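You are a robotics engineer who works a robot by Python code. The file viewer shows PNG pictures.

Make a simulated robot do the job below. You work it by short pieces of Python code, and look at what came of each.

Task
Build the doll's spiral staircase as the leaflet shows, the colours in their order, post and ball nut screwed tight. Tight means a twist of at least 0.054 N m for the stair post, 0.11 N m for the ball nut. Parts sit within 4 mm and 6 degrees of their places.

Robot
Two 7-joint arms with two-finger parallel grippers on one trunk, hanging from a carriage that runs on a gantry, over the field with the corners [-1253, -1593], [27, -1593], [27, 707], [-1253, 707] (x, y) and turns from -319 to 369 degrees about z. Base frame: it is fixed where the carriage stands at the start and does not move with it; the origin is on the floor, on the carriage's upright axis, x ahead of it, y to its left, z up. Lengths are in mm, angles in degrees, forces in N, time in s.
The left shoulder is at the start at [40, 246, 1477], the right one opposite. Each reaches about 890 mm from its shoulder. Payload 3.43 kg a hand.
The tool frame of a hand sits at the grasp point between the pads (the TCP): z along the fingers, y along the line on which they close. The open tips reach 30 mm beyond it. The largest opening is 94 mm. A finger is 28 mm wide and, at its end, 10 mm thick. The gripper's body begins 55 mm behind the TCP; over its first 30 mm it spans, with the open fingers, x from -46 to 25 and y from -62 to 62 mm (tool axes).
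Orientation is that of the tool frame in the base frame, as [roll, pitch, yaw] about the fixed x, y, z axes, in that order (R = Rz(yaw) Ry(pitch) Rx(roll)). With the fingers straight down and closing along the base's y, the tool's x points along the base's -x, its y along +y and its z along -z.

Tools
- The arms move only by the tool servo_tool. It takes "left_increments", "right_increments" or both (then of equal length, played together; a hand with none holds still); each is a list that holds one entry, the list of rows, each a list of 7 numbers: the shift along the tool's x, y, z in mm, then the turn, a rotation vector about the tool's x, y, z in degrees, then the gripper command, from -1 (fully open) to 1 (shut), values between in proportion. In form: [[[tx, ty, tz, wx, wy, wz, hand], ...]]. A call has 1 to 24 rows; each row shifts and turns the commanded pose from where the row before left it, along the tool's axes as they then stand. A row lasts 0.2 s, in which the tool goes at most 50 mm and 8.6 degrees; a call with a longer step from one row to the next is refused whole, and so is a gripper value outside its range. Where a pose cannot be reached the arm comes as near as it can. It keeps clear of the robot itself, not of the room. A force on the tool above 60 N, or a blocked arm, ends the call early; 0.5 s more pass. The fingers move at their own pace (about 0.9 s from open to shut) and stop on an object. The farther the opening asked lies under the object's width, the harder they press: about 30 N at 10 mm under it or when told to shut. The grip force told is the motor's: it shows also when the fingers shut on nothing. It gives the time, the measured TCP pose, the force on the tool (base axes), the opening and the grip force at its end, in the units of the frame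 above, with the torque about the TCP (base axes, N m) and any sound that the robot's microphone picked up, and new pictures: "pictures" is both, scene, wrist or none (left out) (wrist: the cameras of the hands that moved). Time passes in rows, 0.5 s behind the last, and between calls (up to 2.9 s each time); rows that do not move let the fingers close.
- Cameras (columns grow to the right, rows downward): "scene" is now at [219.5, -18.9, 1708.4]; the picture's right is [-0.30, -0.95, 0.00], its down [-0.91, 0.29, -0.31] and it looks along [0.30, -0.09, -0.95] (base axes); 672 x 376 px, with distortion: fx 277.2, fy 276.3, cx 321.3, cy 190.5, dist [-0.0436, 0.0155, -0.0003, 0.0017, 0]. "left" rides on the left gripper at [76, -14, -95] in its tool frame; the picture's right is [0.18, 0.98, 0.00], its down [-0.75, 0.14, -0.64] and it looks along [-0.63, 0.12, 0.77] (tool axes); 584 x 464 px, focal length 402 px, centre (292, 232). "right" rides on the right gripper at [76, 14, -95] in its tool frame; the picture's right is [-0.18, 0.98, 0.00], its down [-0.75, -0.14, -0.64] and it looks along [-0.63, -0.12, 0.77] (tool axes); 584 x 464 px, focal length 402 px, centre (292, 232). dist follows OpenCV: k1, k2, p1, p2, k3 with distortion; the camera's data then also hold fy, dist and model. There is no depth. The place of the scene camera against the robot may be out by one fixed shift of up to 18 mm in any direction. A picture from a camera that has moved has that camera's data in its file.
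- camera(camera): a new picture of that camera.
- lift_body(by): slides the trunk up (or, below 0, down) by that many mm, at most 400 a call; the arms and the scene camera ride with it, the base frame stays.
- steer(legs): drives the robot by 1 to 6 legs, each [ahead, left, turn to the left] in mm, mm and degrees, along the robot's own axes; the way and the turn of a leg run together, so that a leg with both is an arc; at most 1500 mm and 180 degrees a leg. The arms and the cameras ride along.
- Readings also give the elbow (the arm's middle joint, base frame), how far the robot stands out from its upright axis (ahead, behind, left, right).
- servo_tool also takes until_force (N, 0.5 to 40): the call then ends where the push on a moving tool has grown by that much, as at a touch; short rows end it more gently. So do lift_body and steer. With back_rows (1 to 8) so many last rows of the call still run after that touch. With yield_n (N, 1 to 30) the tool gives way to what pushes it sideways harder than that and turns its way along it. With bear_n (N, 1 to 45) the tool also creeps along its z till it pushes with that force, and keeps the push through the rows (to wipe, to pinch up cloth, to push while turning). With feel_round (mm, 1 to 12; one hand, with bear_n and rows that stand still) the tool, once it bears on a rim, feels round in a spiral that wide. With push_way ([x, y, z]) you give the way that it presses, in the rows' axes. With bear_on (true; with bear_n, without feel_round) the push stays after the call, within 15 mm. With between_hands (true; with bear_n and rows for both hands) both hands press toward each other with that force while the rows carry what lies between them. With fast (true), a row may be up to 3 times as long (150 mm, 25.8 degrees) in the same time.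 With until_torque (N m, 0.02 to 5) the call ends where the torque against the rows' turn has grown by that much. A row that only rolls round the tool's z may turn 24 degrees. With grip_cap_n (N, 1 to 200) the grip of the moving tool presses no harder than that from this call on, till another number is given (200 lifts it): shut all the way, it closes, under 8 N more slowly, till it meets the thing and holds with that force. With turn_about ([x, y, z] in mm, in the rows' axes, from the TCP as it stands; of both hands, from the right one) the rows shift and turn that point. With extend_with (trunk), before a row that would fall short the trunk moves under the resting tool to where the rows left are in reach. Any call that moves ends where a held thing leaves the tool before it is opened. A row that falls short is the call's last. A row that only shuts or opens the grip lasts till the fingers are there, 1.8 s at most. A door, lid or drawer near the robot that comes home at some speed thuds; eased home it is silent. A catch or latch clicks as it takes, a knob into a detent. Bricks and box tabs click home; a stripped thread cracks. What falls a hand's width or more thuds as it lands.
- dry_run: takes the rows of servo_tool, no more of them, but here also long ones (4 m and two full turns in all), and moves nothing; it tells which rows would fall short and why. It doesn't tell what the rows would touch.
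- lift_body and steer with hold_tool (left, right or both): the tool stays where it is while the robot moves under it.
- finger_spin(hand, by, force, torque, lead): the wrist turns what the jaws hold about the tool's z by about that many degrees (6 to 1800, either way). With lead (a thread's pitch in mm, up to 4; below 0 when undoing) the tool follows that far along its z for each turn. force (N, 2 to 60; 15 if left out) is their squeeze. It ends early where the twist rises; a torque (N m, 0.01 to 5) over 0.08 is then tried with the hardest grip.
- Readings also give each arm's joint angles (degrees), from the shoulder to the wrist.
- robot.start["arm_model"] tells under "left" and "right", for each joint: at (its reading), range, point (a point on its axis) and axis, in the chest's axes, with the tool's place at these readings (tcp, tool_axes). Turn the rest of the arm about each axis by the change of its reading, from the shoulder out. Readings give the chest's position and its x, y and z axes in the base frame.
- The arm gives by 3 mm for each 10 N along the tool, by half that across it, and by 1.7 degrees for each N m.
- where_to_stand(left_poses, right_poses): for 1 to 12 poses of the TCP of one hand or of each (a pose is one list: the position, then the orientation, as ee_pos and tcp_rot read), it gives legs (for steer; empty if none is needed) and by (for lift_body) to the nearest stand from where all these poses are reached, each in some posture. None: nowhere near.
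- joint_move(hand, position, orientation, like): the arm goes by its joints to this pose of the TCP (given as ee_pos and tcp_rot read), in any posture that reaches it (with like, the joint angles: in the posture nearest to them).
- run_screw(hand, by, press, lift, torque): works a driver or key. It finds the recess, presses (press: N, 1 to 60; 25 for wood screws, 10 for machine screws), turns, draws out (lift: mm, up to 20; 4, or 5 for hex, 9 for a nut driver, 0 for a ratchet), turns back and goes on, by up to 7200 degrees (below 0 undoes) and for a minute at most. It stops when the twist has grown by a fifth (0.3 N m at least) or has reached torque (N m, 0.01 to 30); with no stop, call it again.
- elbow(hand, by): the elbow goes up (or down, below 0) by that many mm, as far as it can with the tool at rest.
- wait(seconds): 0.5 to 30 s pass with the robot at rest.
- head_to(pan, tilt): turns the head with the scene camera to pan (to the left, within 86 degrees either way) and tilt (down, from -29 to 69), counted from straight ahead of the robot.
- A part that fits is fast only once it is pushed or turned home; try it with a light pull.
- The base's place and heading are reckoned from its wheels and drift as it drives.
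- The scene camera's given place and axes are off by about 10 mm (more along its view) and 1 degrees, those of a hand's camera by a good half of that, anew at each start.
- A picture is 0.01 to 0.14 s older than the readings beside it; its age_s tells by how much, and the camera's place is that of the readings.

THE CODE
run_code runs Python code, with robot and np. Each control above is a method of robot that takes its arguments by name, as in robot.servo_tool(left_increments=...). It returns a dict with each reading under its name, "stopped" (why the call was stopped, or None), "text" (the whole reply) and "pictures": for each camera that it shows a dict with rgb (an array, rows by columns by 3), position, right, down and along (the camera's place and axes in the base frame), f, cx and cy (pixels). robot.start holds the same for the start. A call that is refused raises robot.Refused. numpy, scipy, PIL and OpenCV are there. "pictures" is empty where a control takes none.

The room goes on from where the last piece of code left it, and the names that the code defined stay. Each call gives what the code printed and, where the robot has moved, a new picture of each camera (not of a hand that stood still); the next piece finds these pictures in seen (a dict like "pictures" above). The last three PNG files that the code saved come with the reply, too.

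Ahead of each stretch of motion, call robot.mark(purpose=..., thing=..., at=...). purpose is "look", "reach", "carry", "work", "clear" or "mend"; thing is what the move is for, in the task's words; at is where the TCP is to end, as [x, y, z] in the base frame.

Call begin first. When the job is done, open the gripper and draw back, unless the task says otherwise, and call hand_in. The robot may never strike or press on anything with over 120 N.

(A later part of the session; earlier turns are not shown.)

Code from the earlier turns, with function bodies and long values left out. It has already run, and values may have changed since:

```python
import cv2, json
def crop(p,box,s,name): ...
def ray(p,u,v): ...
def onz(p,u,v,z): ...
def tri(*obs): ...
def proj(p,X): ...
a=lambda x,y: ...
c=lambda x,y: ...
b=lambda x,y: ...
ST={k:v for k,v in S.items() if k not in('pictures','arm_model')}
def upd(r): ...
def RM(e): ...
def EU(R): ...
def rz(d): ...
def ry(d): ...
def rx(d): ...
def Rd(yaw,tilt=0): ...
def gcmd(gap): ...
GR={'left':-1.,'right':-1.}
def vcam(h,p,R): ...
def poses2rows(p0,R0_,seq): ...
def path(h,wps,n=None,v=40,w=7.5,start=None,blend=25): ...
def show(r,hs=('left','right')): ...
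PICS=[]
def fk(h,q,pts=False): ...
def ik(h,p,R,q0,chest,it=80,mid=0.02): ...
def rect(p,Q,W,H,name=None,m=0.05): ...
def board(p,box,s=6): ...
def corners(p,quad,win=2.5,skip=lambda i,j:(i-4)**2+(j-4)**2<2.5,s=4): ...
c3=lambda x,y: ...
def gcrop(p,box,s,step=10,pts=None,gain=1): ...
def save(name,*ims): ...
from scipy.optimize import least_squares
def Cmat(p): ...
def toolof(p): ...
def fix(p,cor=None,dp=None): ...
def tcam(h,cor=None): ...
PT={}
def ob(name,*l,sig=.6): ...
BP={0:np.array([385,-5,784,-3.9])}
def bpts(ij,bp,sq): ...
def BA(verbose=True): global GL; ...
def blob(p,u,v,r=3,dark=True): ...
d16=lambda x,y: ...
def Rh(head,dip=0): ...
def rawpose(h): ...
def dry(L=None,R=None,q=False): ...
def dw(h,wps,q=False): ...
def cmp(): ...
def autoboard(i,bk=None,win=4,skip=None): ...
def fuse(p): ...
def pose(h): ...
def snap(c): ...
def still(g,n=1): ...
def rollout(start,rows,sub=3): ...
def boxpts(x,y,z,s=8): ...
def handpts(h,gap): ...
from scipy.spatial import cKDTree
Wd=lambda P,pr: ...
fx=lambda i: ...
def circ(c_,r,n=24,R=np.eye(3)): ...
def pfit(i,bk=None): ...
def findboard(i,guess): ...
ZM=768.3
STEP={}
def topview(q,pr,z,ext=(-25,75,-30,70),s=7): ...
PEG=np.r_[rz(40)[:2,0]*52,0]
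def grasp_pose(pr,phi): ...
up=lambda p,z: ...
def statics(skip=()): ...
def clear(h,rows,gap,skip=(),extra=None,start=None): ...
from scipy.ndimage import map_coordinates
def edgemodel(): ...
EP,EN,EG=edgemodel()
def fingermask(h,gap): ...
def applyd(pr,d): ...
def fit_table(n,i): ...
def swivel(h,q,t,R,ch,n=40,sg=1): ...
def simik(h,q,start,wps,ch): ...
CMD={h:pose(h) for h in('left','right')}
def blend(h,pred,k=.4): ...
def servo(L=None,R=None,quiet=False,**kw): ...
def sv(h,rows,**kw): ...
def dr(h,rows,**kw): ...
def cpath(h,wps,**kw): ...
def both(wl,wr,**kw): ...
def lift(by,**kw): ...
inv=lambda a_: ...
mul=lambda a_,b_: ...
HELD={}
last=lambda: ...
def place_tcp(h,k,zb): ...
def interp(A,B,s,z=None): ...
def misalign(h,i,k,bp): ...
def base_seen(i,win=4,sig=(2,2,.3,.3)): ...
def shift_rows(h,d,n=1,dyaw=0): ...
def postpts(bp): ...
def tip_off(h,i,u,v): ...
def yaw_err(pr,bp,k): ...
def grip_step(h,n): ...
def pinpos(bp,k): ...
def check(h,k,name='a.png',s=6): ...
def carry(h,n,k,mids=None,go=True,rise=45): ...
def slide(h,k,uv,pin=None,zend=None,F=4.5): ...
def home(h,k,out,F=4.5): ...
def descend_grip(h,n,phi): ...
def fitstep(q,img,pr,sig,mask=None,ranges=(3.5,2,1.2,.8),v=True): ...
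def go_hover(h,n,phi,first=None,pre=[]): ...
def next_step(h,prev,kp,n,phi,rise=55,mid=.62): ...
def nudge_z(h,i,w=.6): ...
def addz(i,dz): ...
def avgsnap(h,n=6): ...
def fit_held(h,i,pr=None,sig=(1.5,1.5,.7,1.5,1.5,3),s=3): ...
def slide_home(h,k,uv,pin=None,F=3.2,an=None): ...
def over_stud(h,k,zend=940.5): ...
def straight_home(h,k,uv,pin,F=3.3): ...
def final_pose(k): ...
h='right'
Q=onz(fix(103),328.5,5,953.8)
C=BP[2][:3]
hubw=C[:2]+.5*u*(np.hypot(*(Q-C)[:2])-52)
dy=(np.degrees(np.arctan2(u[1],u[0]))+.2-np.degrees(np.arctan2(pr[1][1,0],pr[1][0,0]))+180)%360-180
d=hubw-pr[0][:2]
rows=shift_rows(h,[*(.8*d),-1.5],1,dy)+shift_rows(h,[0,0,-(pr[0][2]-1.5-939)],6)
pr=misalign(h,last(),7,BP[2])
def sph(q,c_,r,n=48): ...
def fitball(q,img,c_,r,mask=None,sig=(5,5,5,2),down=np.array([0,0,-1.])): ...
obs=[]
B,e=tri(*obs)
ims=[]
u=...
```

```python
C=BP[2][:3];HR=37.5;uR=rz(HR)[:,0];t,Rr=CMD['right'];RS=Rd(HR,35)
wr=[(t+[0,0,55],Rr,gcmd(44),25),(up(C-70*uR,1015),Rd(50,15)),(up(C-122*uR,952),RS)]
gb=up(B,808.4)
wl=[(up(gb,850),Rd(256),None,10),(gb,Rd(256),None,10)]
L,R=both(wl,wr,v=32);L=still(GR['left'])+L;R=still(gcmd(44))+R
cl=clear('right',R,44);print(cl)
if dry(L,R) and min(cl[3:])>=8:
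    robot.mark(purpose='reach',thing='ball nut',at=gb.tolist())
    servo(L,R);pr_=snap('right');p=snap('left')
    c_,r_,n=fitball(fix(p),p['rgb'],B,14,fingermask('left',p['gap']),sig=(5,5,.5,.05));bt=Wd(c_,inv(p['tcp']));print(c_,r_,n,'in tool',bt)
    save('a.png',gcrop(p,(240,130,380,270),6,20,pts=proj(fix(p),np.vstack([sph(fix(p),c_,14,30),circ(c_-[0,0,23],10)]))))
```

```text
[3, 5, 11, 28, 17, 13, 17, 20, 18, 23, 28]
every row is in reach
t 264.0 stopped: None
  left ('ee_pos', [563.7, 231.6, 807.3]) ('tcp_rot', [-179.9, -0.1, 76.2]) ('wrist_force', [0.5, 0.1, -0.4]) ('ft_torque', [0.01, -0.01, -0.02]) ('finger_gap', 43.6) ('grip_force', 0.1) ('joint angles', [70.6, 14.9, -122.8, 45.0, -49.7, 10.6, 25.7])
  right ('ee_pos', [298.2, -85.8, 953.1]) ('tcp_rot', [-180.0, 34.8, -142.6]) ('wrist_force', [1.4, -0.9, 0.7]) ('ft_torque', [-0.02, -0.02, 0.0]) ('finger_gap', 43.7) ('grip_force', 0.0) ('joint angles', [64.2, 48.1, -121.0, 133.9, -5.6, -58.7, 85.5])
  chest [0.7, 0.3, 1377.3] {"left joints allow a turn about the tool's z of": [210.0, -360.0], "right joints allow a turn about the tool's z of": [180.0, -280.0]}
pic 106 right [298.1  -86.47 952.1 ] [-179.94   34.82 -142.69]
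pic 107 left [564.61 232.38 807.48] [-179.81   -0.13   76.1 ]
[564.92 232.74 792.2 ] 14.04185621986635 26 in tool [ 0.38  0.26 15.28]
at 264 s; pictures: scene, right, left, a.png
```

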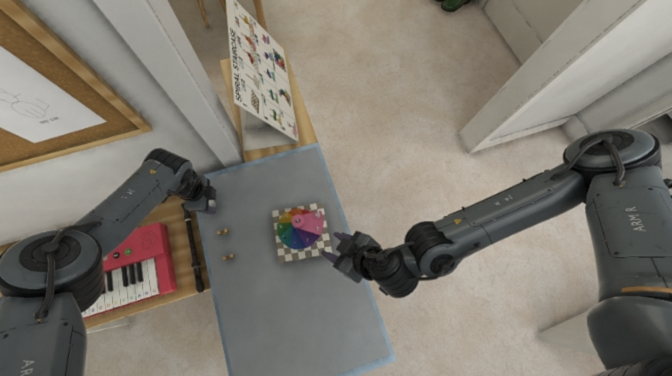

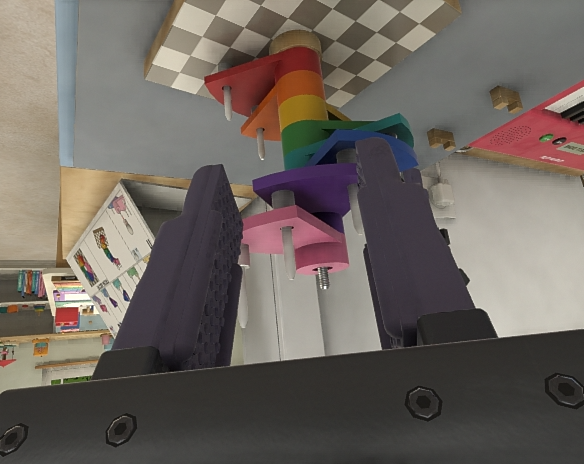

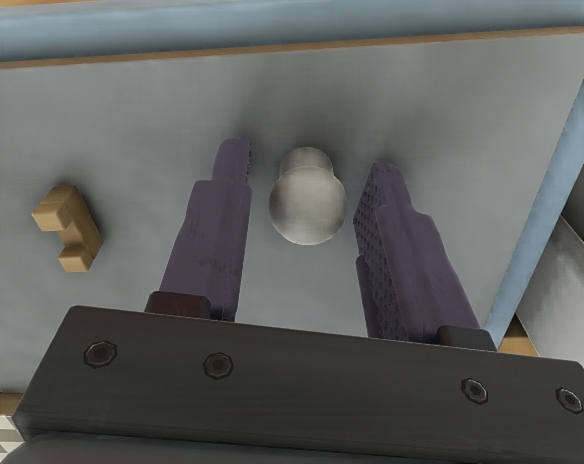

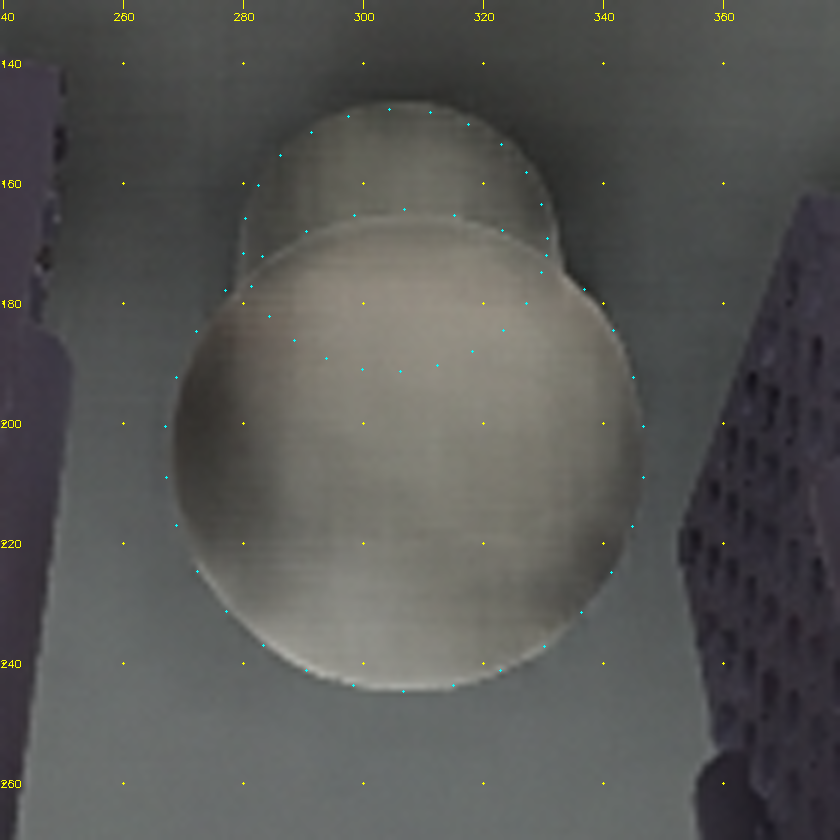

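```python
r=servo(still(1,2));p=snap('left');bt=np.array([-.1,0,16.2])
tp=up(C,996)
rows=cpath('left',[(CMD['left'][0]+[0,0,40],Rd(256),1,22),([440,55,1006],Rd(256)),(up(C+[5,8,0],1004),Rd(256)),(tp,Rd(256),1,15)],v=36)
BALL=np.vstack([circ([0,0,39.2],10),circ([0,0,39.2],4),circ([0,0,16],14)])
cl=clear('left',rows,28,('ball',));cb=clear('left',rows,28,('ball',),BALL);print(cl,cb)
if 25<r['left_finger_gap']<29 and dry(rows) and min(cl)>8:
    robot.mark(purpose='carry',thing='ball nut',at=up(C,984).tolist())
    servo(rows);pl=avgsnap('left');pr_=avgsnap('right')
    def ballviews(pl,pr_):
        c_=Wd(bt,pl['tcp']);ims=[]
        for p,box in((pl,(255,100,355,260)),(pr_,(280,250,380,350))):
            q=fix(p);ims.append(gcrop(p,box,8,10,pts=proj(q,np.vstack([sph(q,c_,14,30),circ(c_-[0,0,23],10),circ(C+[0,0,168],2.1,8),circ(C+[0,0,156],16,30)]))))
        save('a.png',*ims)
    ballviews(pl,pr_)
```

```text
t 265.0 stopped: None
  left ('ee_pos', [563.7, 231.6, 807.3]) ('tcp_rot', [-179.9, -0.1, 76.2]) ('wrist_force', [-0.3, -0.6, 0.1]) ('ft_torque', [-0.01, -0.03, 0.03]) ('finger_gap', 26.2) ('grip_force', 30.4) ('joint angles', [70.6, 14.9, -122.8, 45.0, -49.7, 10.6, 25.7])
  chest [0.7, 0.3, 1377.3] {'left_mean force': [0.03, 0.05, -0.01], 'right_mean force': [-0.18, -0.26, -0.15], "left joints allow a turn about the tool's z of": [210.0, -360.0]}
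pic 108 left [564.64 232.38 807.51] [-179.82   -0.13   76.1 ]
[63, 65, 68, 70, 78, 93, 104, 87, 80, 65, 45, 24, 19, 16] [79, 81, 81, 78, 80, 91, 111, 95, 83, 70, 45, 21, 8, 3]
every row is in reach
t 268.3 stopped: None
  left ('ee_pos', [395.1, -14.9, 996.3]) ('tcp_rot', [-179.9, -0.1, 76.2]) ('wrist_force', [-0.2, -0.1, -0.3]) ('ft_torque', [-0.03, -0.02, -0.01]) ('finger_gap', 26.2) ('grip_force', 30.6) ('joint angles', [88.9, 6.0, -109.8, 97.6, -70.6, -3.5, 77.2])
  chest [0.5, -0.2, 1377.8] {"left joints allow a turn about the tool's z of": [270.0, -100.0]}
pic 109 left [394.63 -13.92 995.68] [-179.83   -0.13   76.12]
pic 110 right [298.11 -86.16 951.82] [-179.99   34.89 -142.69]
at 268 s; pictures: scene, left, a.png
```

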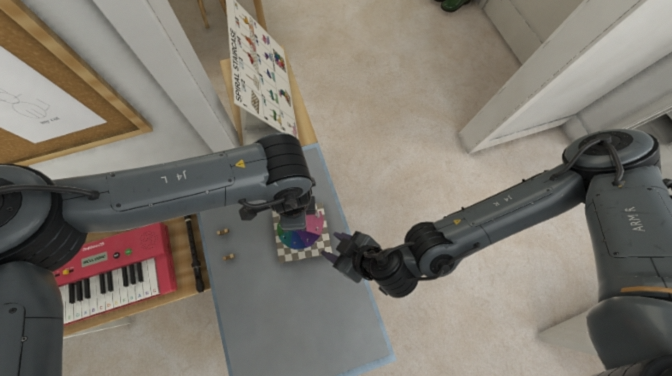

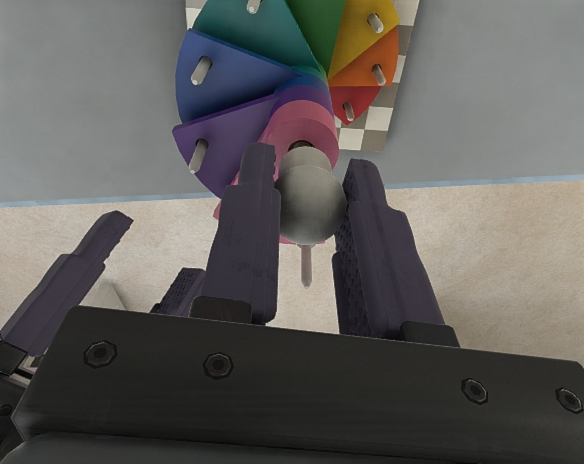

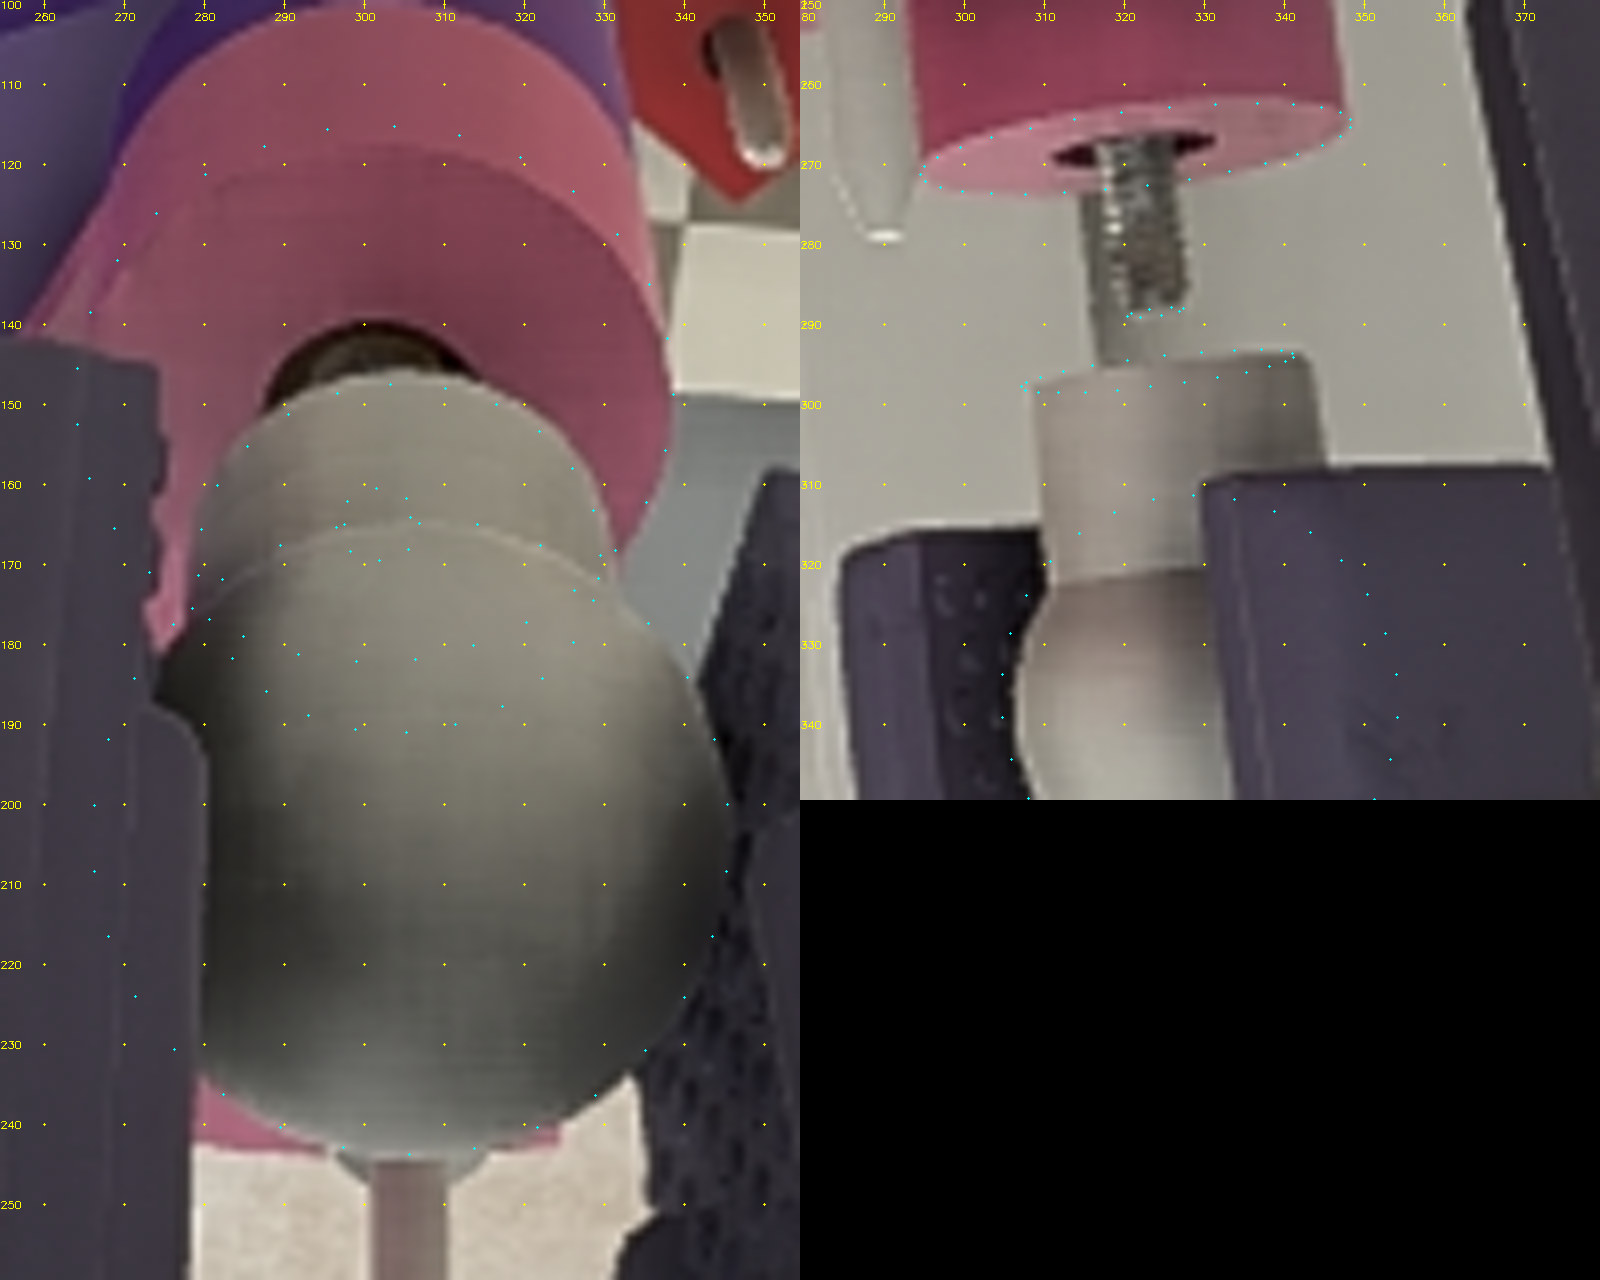

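```python
ql,qr=fix(109),fix(110)
ml=proj(ql,[C+[0,0,156],Wd(bt,PICS[109]['tcp'])-[0,0,23]]);print(ml)
Hc,e1=tri((ql,302.6,ml[0,1]+2.3),(qr,321.2,267.7));Fc,e2=tri((ql,304.5,ml[1,1]-1.1),(qr,325.5,295.7));print(Hc,e1,Fc,e2,Hc-Fc)
d=(Hc-Fc)[:2]
servo(shift_rows('left',[*(.9*d),-1.5])+shift_rows('left',[0,0,-1.5]),until_force=3)
pl=avgsnap('left');pr_=avgsnap('right');ballviews(pl,pr_)
```

```text
[[301.29 150.73]
 [304.35 170.17]]
[393.77 -14.74 940.16] [0.6, 0.6] [394.53 -13.28 956.46] [0.2, 0.2] [ -0.76  -1.47 -16.3 ]
t 269.1 stopped: None
  left ('ee_pos', [392.0, -15.2, 994.1]) ('tcp_rot', [-179.9, -0.1, 76.2]) ('wrist_force', [0.3, 0.6, -0.1]) ('ft_torque', [0.0, 0.0, -0.01]) ('finger_gap', 26.2) ('grip_force', 29.9) ('joint angles', [88.5, 5.7, -109.9, 97.3, -70.4, -3.8, 77.3])
  chest [0.5, -0.3, 1377.8] {"left joints allow a turn about the tool's z of": [270.0, -100.0]}
pic 111 left [392.63 -15.54 993.02] [-179.86   -0.07   76.15]
pic 112 right [298.12 -86.31 951.84] [-179.95   34.89 -142.69]
at 269 s; pictures: scene, left, a.png
```

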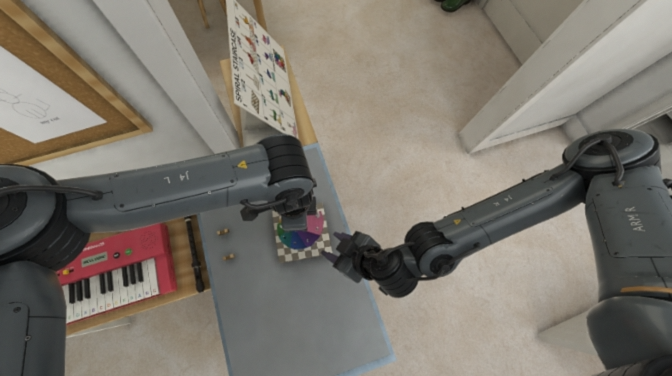

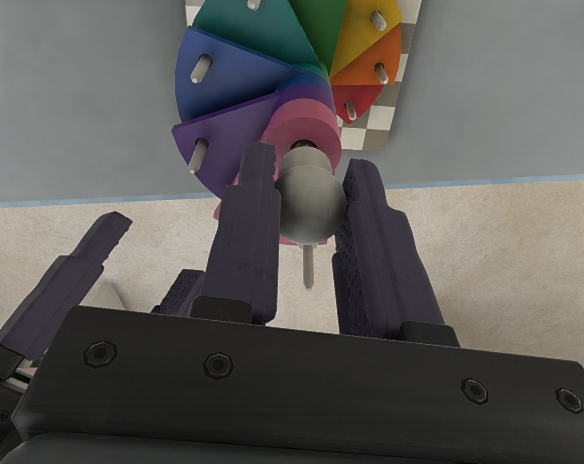

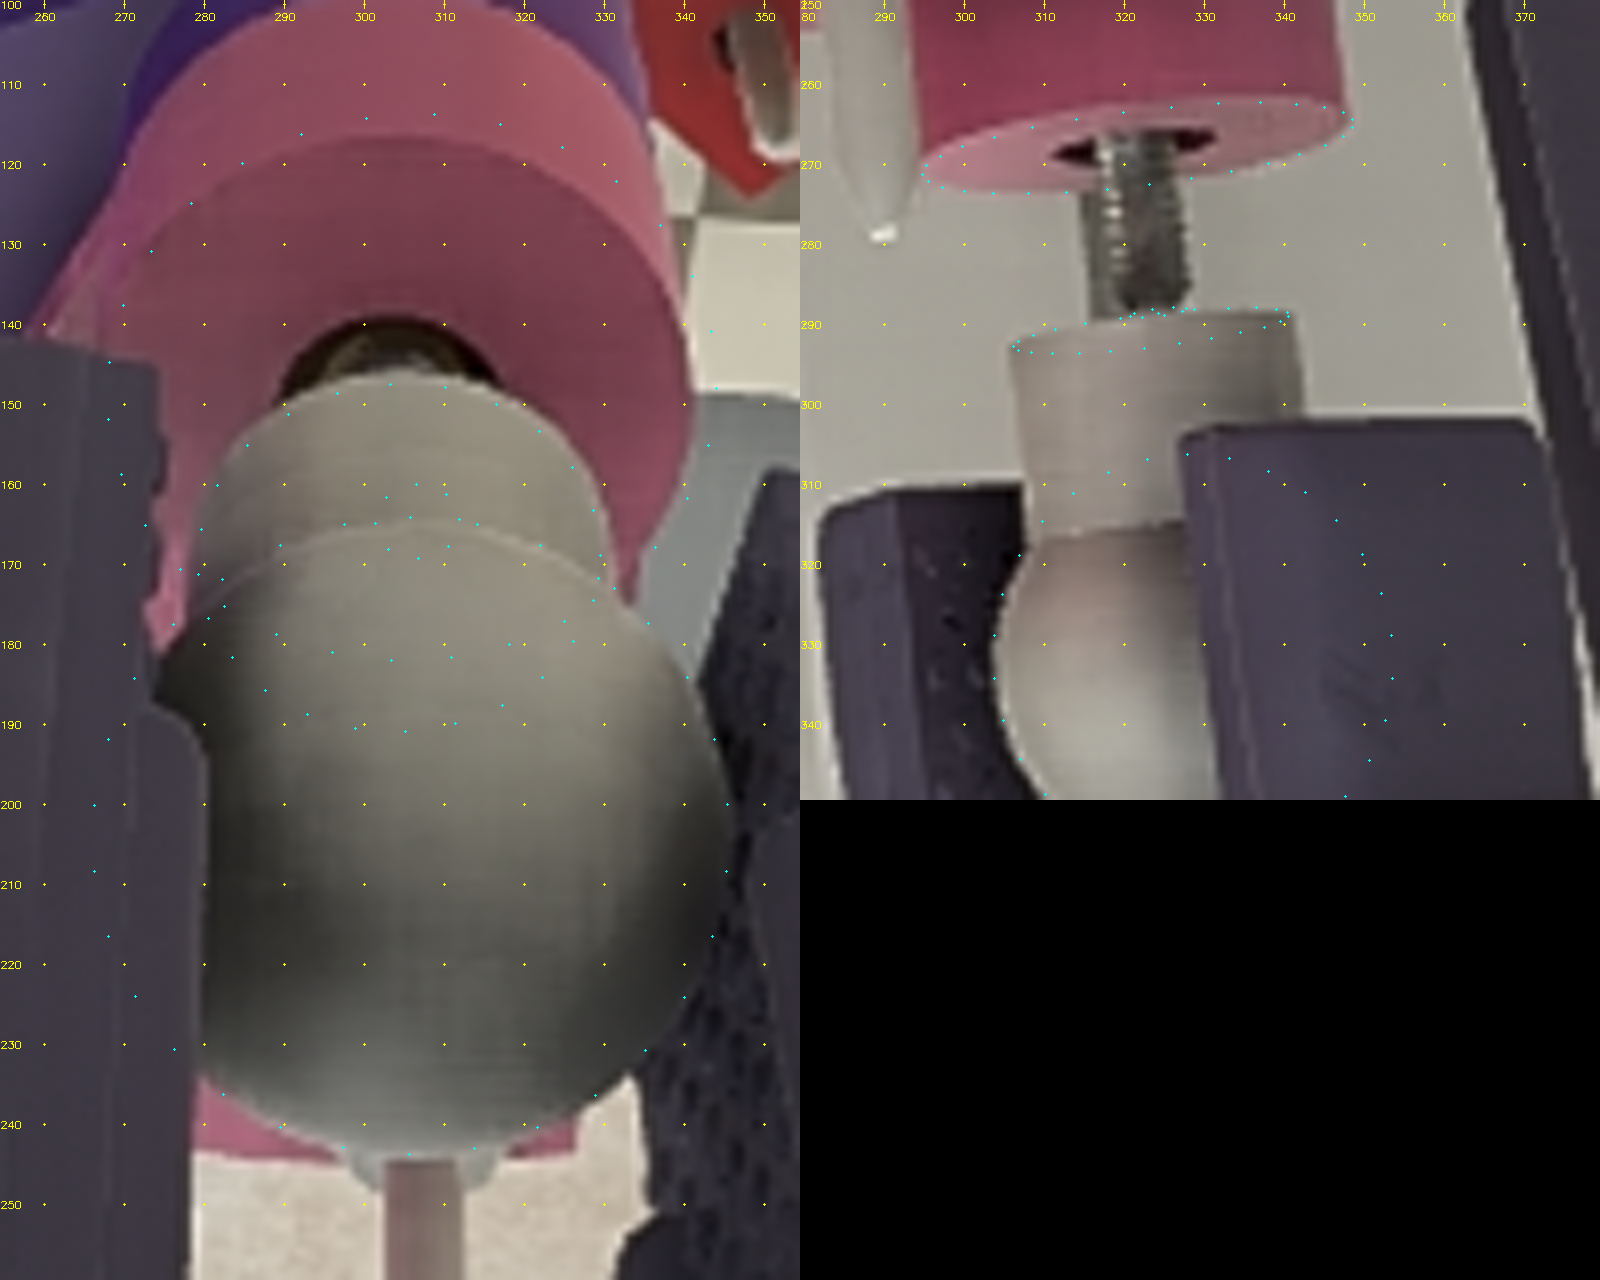

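```python
r=servo(shift_rows('left',[0,.35,-.8])+shift_rows('left',[0,0,-12],10),until_force=3)
pl=avgsnap('left');pr_=avgsnap('right');ballviews(pl,pr_);print('foot z',pl['tcp'][0][2]-39.2)
```

```text
t 271.5 stopped: stopped in row 10 (left hand): the force on the tool changed by as much as was asked; the commanded pose now lies on the row's line, as far along as the tool got
  left ('ee_pos', [392.9, -14.9, 983.3]) ('tcp_rot', [-179.9, -0.2, 76.1]) ('wrist_force', [-0.3, 0.6, 0.4]) ('ft_torque', [-0.03, -0.09, 0.02]) ('finger_gap', 26.2) ('grip_force', 30.3) ('joint angles', [87.6, 5.6, -110.6, 96.5, -69.7, -4.6, 76.6])
  chest [0.5, -0.3, 1377.8] {"left joints allow a turn about the tool's z of": [270.0, -100.0], 'stopped in row 10 (left hand)': "the force on the tool changed by as much as was asked; the commanded pose now lies on the row's line, as far along as the tool got"}
pic 113 left [393.16 -14.59 982.97] [-179.9    -0.14   76.1 ]
pic 114 right [298.12 -86.28 951.83] [-179.95   34.89 -142.69]
foot z 943.7655760398586
at 272 s; pictures: scene, left, a.png
```

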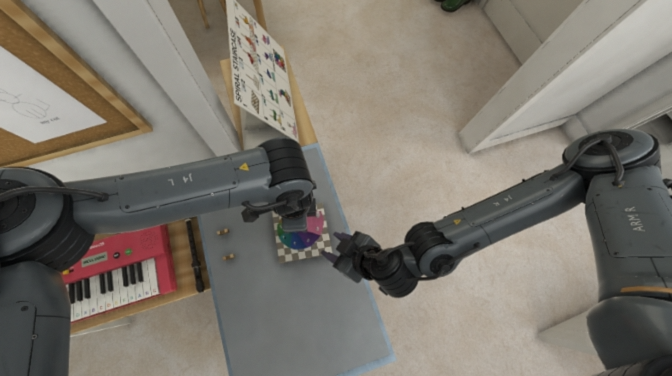

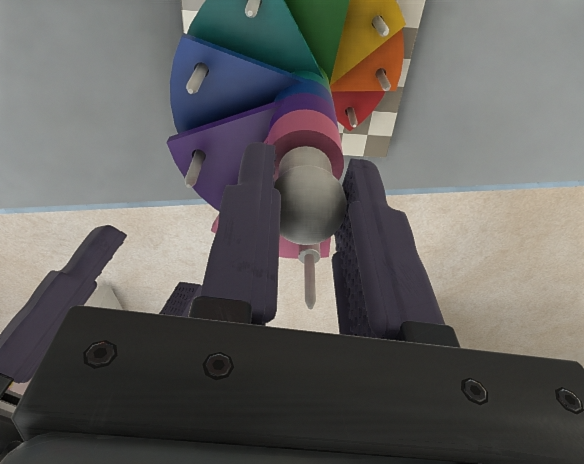

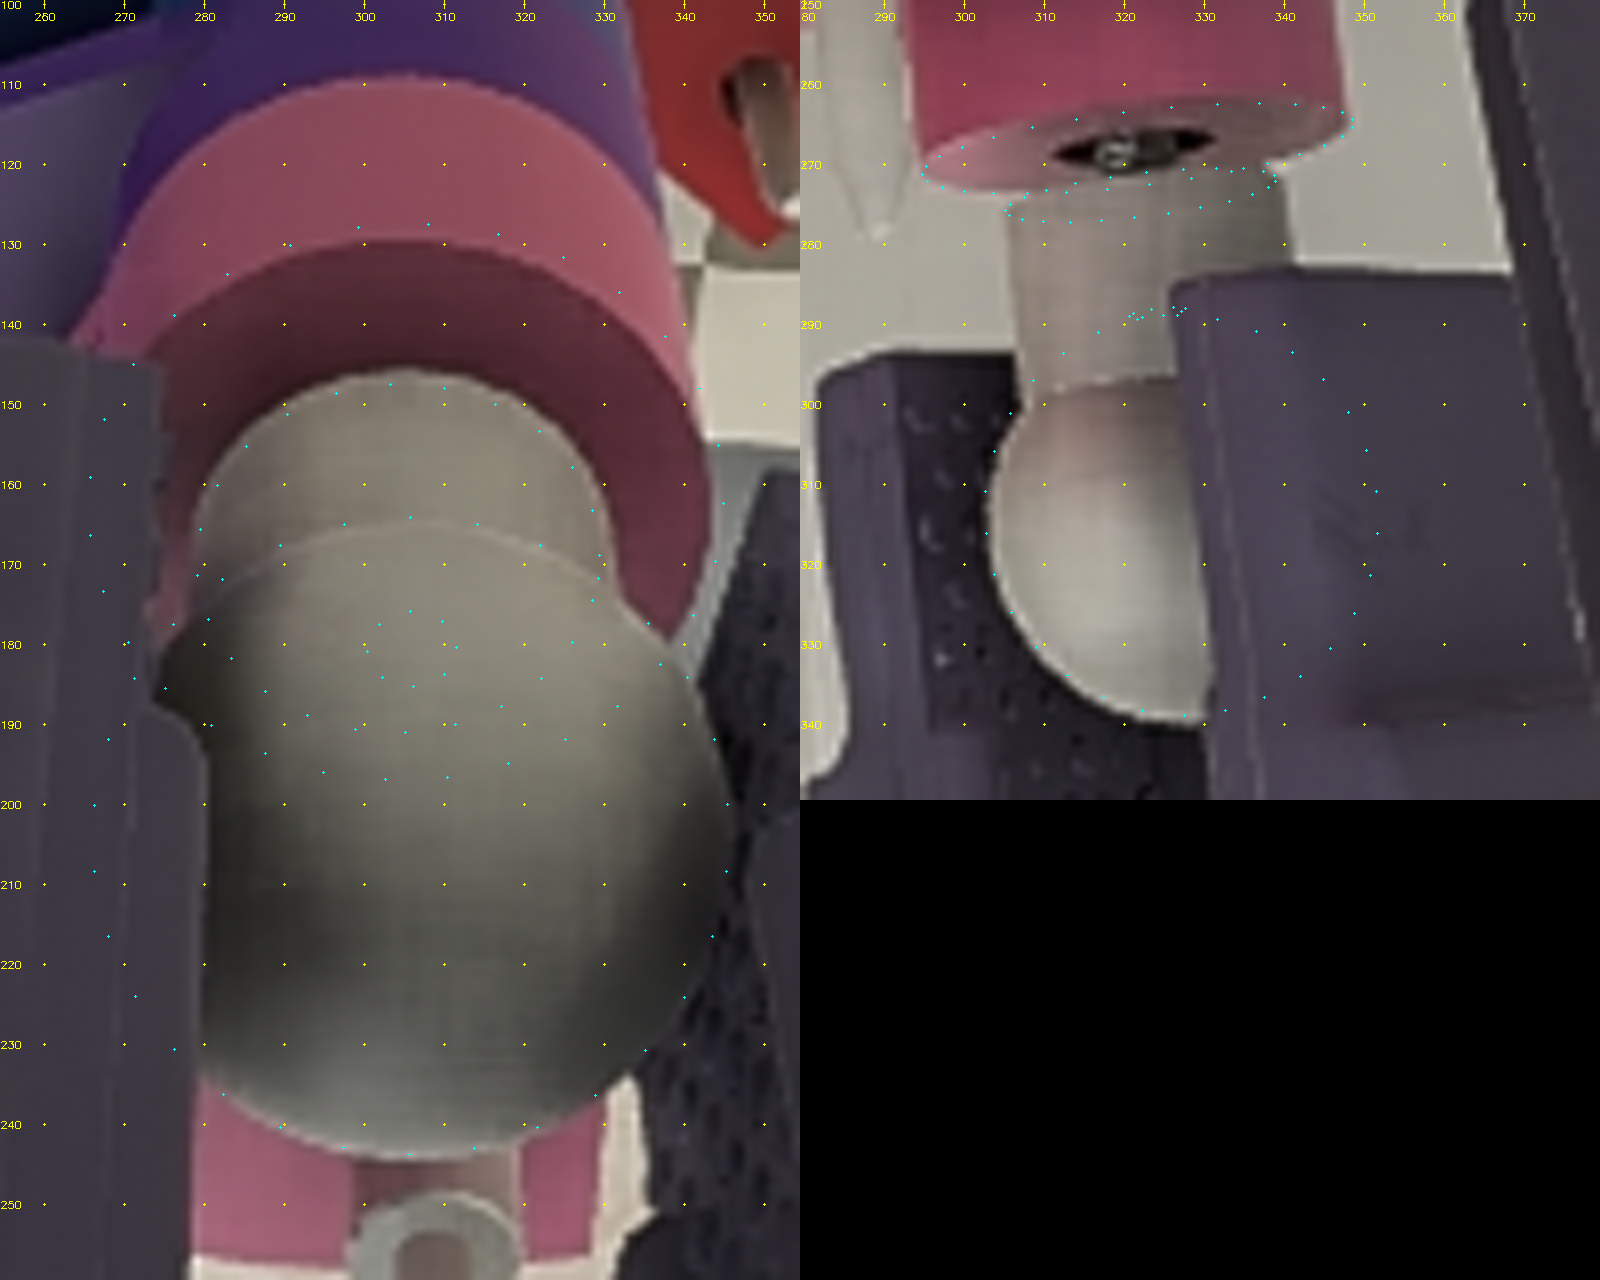

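```python
tip=C-84*uR;tg=tip-RS@[14,0,29.6];print(tg)
R=cpath('right',[(up(C-120*uR,880),RS,gcmd(18)),(tg+[0,0,20]-6*uR,RS),(tg+[0,0,4],RS,None,12)],v=30)
cl=clear('right',R,30,('ball',));print(cl)
sw=np.vstack([Wd(handpts('left',36),(CMD['left'][0]-[0,0,4],Rd(y))) for y in range(0,360,20)])
print('to left sweep',cKDTree(sw).query(Wd(handpts('right',18),(tg,RS)))[0].min(),'left sweep to parts',cKDTree(statics(('ball',))).query(sw)[0].min())
if dry(R=R) and min(cl[:-2])>=9:
    robot.mark(purpose='reach',thing='staircase base',at=tg.tolist())
    r=servo(R=R)
    if not r['stopped']:
        robot.mark(purpose='work',thing='staircase base',at=tg.tolist())
        servo(R=still(gcmd(18),4),bear_n=14,push_way=(RS.T@[0,0,-1]).tolist(),bear_on=True)
        snap('right');base_seen(last());print(ST['right_elbow'])
```

```text
[322.59 -68.59 816.58]
[27, 26, 28, 35, 19, 8, 4]
to left sweep 76.09428296313338 left sweep to parts 8.474587983731977
every row is in reach
t 273.2 stopped: None
  right ('ee_pos', [322.6, -67.3, 820.8]) ('tcp_rot', [-179.9, 34.9, -142.7]) ('wrist_force', [-0.3, -0.5, 0.1]) ('ft_torque', [-0.03, 0.04, 0.0]) ('finger_gap', 17.7) ('grip_force', 0.1) ('joint angles', [51.4, 36.6, -121.9, 108.2, 10.2, -47.4, 74.8])
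  chest [0.5, -0.2, 1377.3] {"right joints allow a turn about the tool's z of": [190.0, -270.0]}
t 274.2 stopped: None
  right ('ee_pos', [322.3, -66.8, 818.2]) ('tcp_rot', [-180.0, 35.0, -142.7]) ('wrist_force', [-1.4, -2.7, 12.9]) ('ft_torque', [-0.01, -0.03, -0.01]) ('finger_gap', 17.7) ('grip_force', 0.1) ('joint angles', [50.9, 36.4, -122.0, 107.5, 10.9, -46.9, 74.3])
  chest [0.6, -0.5, 1377.5] {'left_mean force': [-0.72, 1.48, 0.75], 'right_mean force': [-1.63, -1.76, 10.42], 'right_still pressing with': 14, "right joints allow a turn about the tool's z of": [190.0, -270.0]}
pic 115 right [322.95 -66.78 817.02] [-179.98   35.11 -142.7 ]
board 115 11 [-0.05 -0.42]
base d [-0.43 -0.42  0.02  0.25] rms 0.15
[253.8, -423.0, 1186.2]
at 274 s; pictures: scene, right
```

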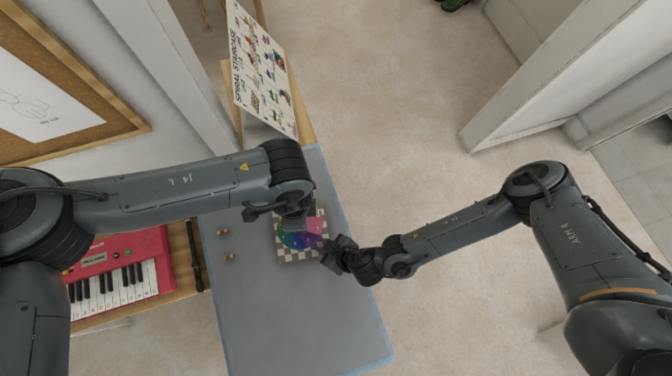

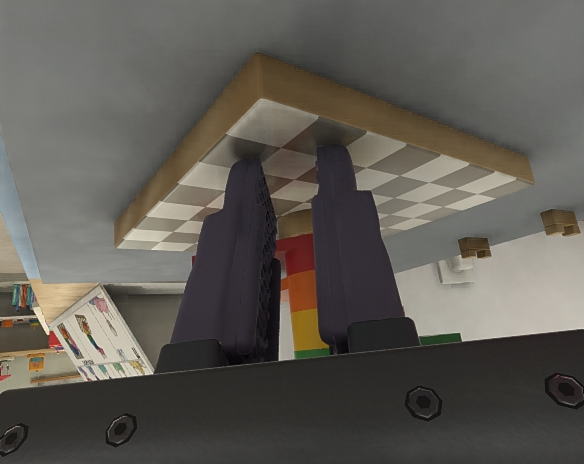

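```python
robot.mark(purpose='work',thing='ball nut',at=[393.2,-14.5,979.5])
r=servo([[0,0,0,0,0,20,1]]*8,bear_n=4);p=snap('left');i0=last()
if not r['stopped']:
    r=upd(robot.finger_spin(hand='left',by=1500,force=20,torque=0.16,lead=1.0));show(r)
    GR['left']=gcmd(r['left_finger_gap']);CMD['left']=pose('left')
    p=avgsnap('left');snap('right');base_seen(last())
    save('a.png',gcrop(PICS[i0],(245,90,365,260),6),gcrop(p,(245,90,365,260),6))
```

```text
t 276.3 stopped: None
  left ('ee_pos', [393.1, -14.8, 982.8]) ('tcp_rot', [179.9, 0.2, -84.1]) ('wrist_force', [-0.9, 2.2, 2.5]) ('ft_torque', [0.1, -0.04, 0.03]) ('finger_gap', 26.2) ('grip_force', 29.9) ('joint angles', [103.2, -3.3, -129.9, 99.9, -48.1, 6.9, -73.2])
  chest [0.6, -0.3, 1377.3] {'right_still pressing with': 14, "left joints allow a turn about the tool's z of": [110.0, -260.0]}
pic 116 left [392.91 -15.23 982.41] [179.82   0.15 -84.07]
t 336.3 stopped: the twist at the wrist rose to the torque asked for
  left ('ee_pos', [393.2, -14.0, 980.4]) ('tcp_rot', [-179.9, -0.3, -93.7]) ('wrist_force', [-0.1, 0.1, -1.0]) ('ft_torque', [0.02, -0.02, 0.03]) ('finger_gap', 40.9) ('grip_force', 0.0) ('joint angles', [83.2, 7.3, -105.8, 95.9, -73.8, -8.4, -95.4])
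  right ('ee_pos', [323.3, -65.1, 816.1]) ('tcp_rot', [179.8, 35.5, -142.9]) ('wrist_force', [-0.5, -1.3, 14.4]) ('ft_torque', [-0.01, -0.03, 0.06]) ('finger_gap', 17.7) ('grip_force', 0.1) ('joint angles', [50.8, 36.3, -122.0, 107.4, 11.4, -46.8, 74.1])
  chest [0.8, -0.5, 1377.4] {'left_mean force': [1.17, -0.34, -0.62], 'right_mean force': [-1.08, -0.77, 14.19], 'right_still pressing with': 14, 'fingers rolled': 1328.0, 'strokes': 10}
pic 117 left [393.3  -14.27 979.74] [-179.94   -0.31  -93.7 ]
pic 118 right [323.75 -65.57 816.57] [ 179.86   35.42 -142.88]
board 118 11 [0.14 0.15]
base d [ 0.48  0.52 -0.14 -0.03] rms 0.12
at 336 s; pictures: scene, left, a.png
```

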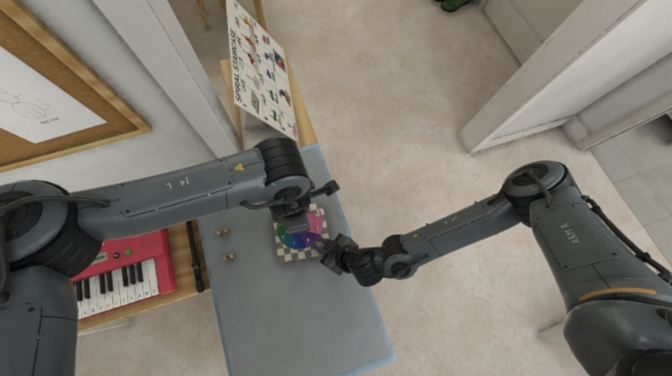

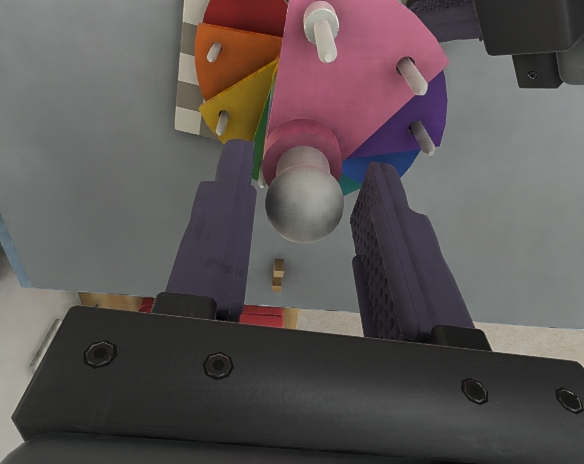

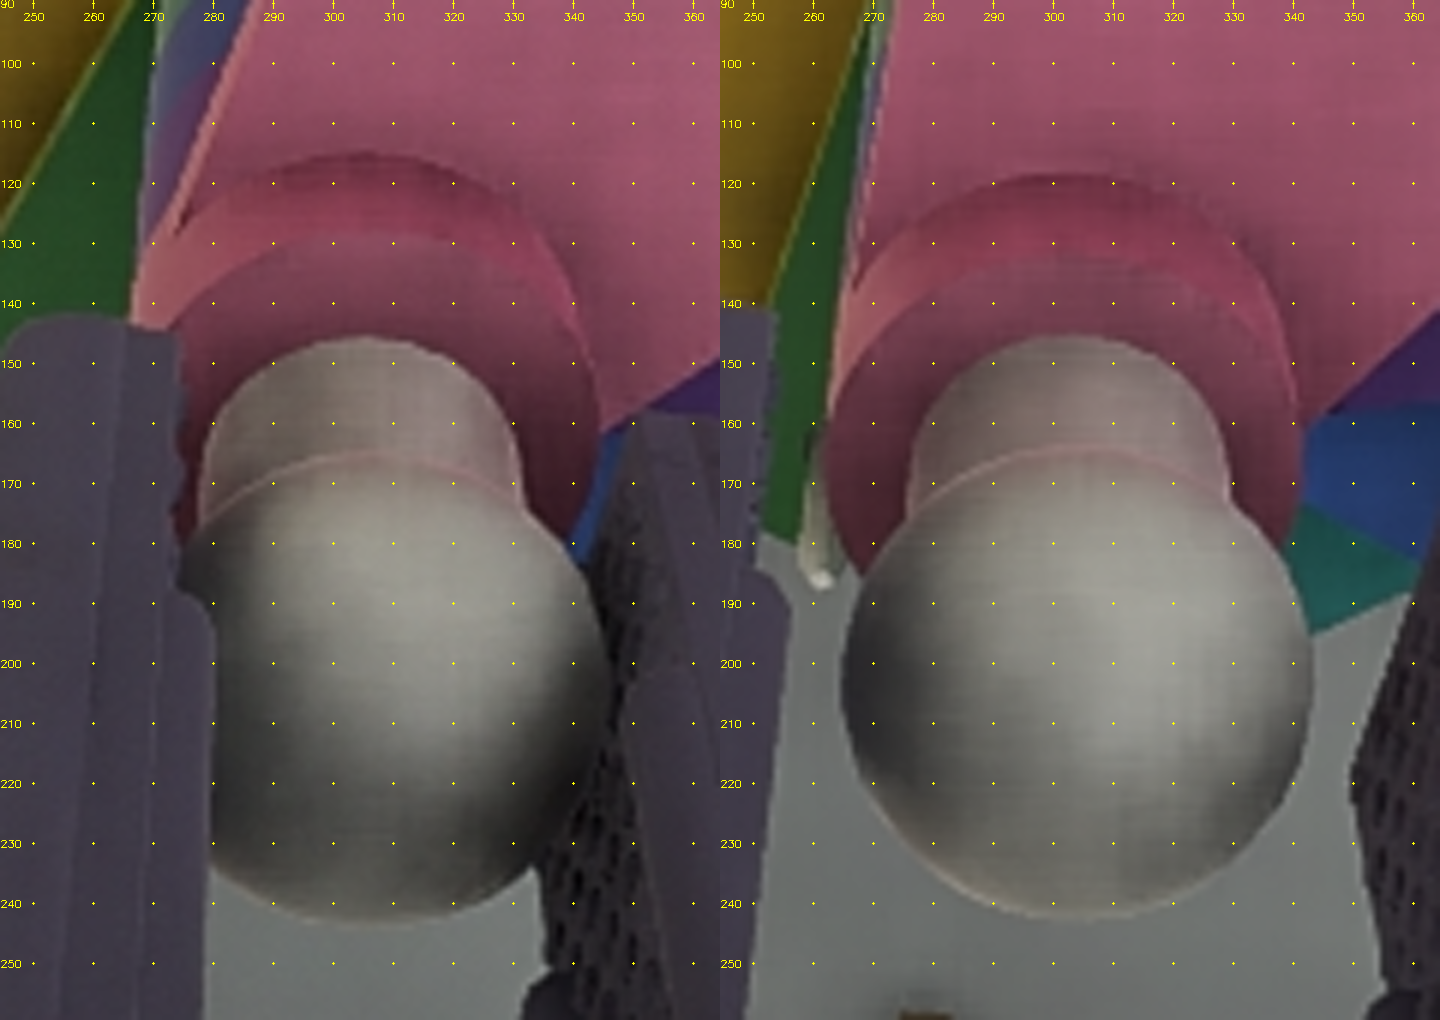

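```python
tl,Rl=CMD['left'];CMD['right']=pose('right');tr,Rr=CMD['right']
wl=[(tl+[0,0,45],Rl,gcmd(50),20),(tl+[25,25,95],Rl,-1)]
wr=[(tr+[0,0,22]-10*uR,Rr,None,15),(up(C-135*uR,890),RS,-1),(up(C-165*uR,945),RS,-1)]
L,R=both(wl,wr,v=30);print(clear('left',L,50,('ball',)),clear('right',R,60,('ball',)))
if dry(L,R):
    robot.mark(purpose='clear',thing='spiral staircase',at=(tl+[25,25,95]).tolist())
    servo(L,R);pl=avgsnap('left');pr_=avgsnap('right');snap('scene')
    bp=base_seen(last()-1,sig=(2,2,.5,2));print(bp)
    q=fix(pr_);M=np.vstack([Wd(np.vstack([EP[EG==3][::3],[PEG+[0,0,50]]]),(bp[:3]+[0,0,12+18*k],rz(bp[3]-40+40*k))) for k in range(8)]+[sph(q,bp[:3]+[0,0,179],14,24)])
    save('a.png',gcrop(pr_,(180,20,440,330),4,100,pts=proj(q,M))[::-1,::-1])
    i=117;pk=fitstep(fix(i),PICS[i]['rgb'],final_pose(7),np.array([3,3,2,1,1,4]),fingermask('left',41));print(pk[0],EU(pk[1]),'nominal',bp[3]+240-360)
```

```text
[14, 23, 32, 43, 56, 72, 86] [3, 10, 27, 44, 46, 59, 70]
every row is in reach
t 338.7 stopped: None
  left ('ee_pos', [420.2, 11.0, 1075.4]) ('tcp_rot', [-179.8, -0.3, -93.6]) ('wrist_force', [-0.1, -0.2, 0.9]) ('ft_torque', [0.06, 0.01, -0.02]) ('finger_gap', 93.5) ('grip_force', 0.0) ('joint angles', [102.2, 10.5, -110.9, 103.2, -68.9, 7.3, -91.7])
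  right ('ee_pos', [263.1, -115.5, 941.3]) ('tcp_rot', [-179.8, 34.6, -142.2]) ('wrist_force', [-0.5, 0.4, -0.3]) ('ft_torque', [0.02, -0.01, -0.01]) ('finger_gap', 94.0) ('grip_force', 0.0) ('joint angles', [54.2, 55.5, -123.3, 136.3, 16.3, -56.6, 59.9])
  chest [0.5, -0.3, 1377.6] {"left joints allow a turn about the tool's z of": [100.0, -260.0], "right joints allow a turn about the tool's z of": [120.0, -240.0]}
pic 119 left [ 420.08   11.11 1074.89] [-179.8    -0.3   -93.62]
pic 120 right [ 263.07 -115.26  940.79] [-179.77   34.63 -142.22]
pic 121 scene
board 120 23 [0.31 1.02]
base d [ 0.62  0.62  0.25 -0.03] rms 0.07
[394.22 -13.48 784.55  -7.48]
fit d [-0.12  1.5   0.47 -0.34  1.51 -0.05] n [10 24 18 12 17 14] med 0.22
[395.02 -14.69 924.02] [  -0.34    1.51 -129.5 ] nominal -127.47902325126577
at 339 s; pictures: scene, right, left, a.png
```

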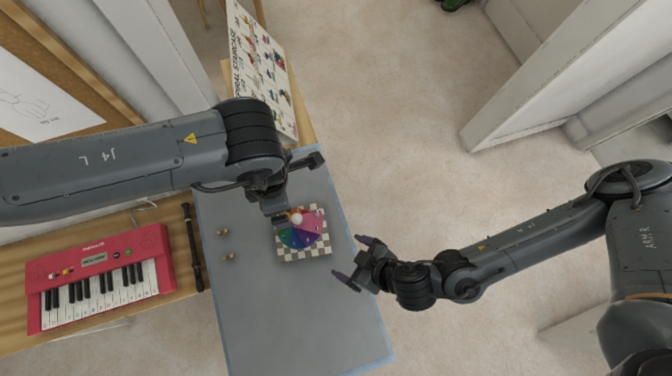

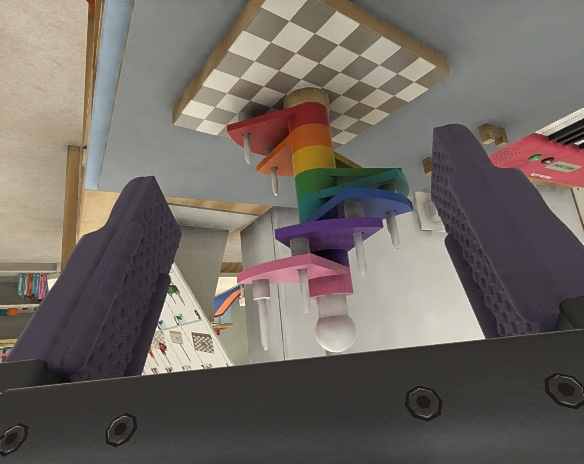

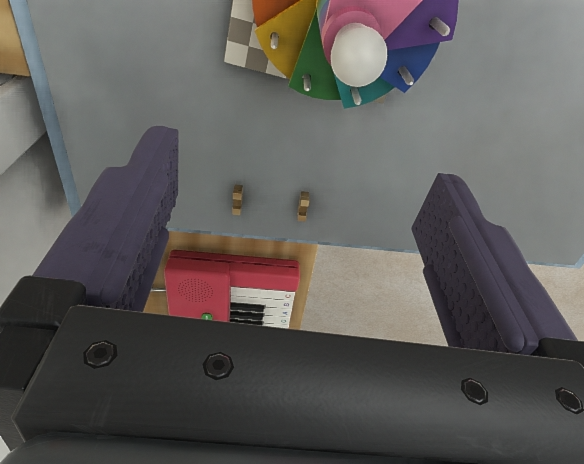

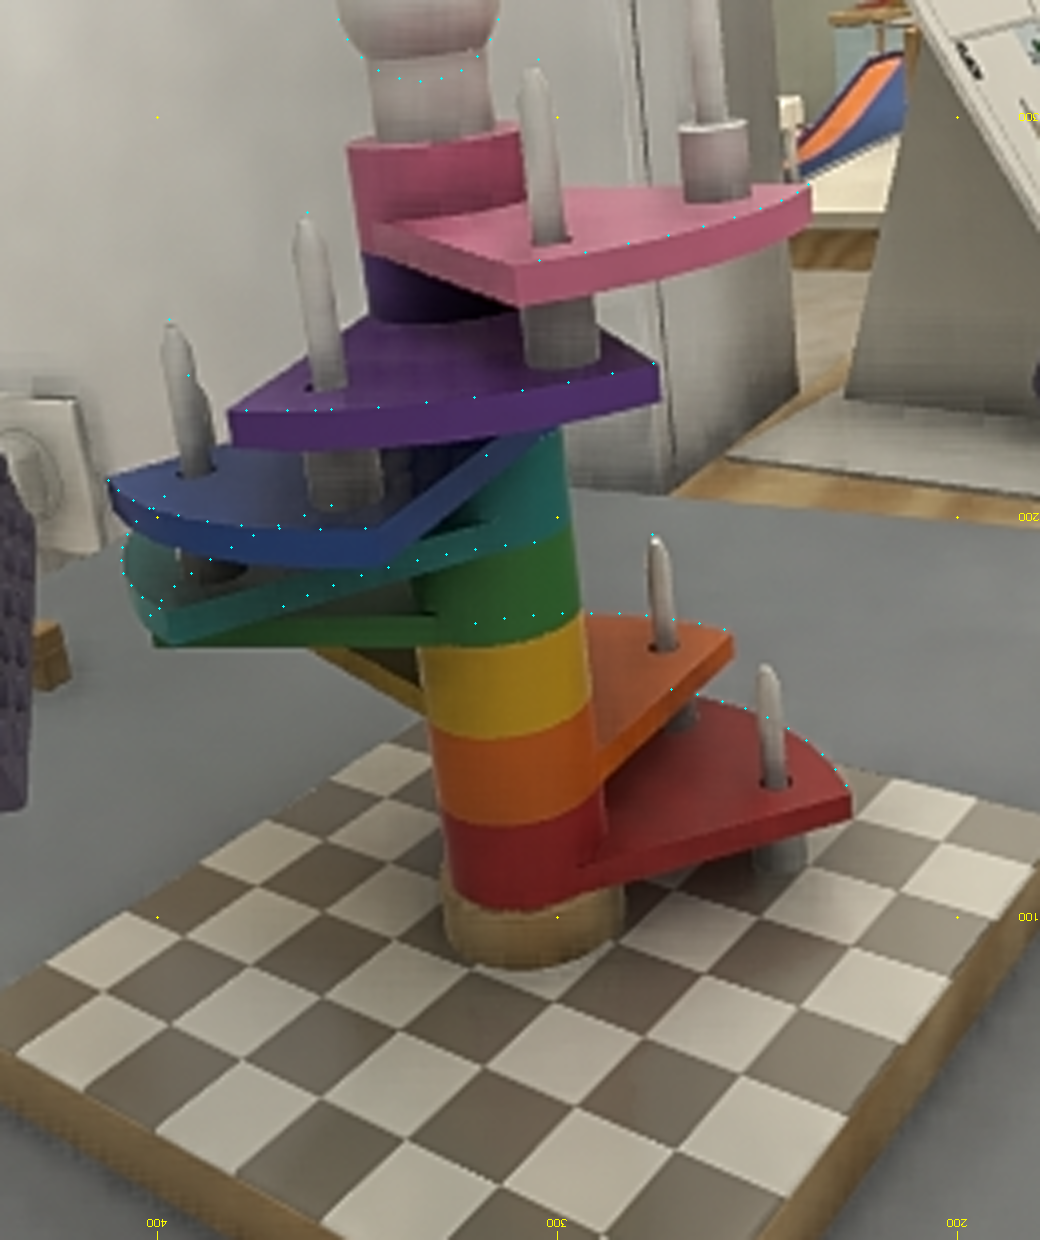

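Request:
hand_in()

```text
Handed in.
```

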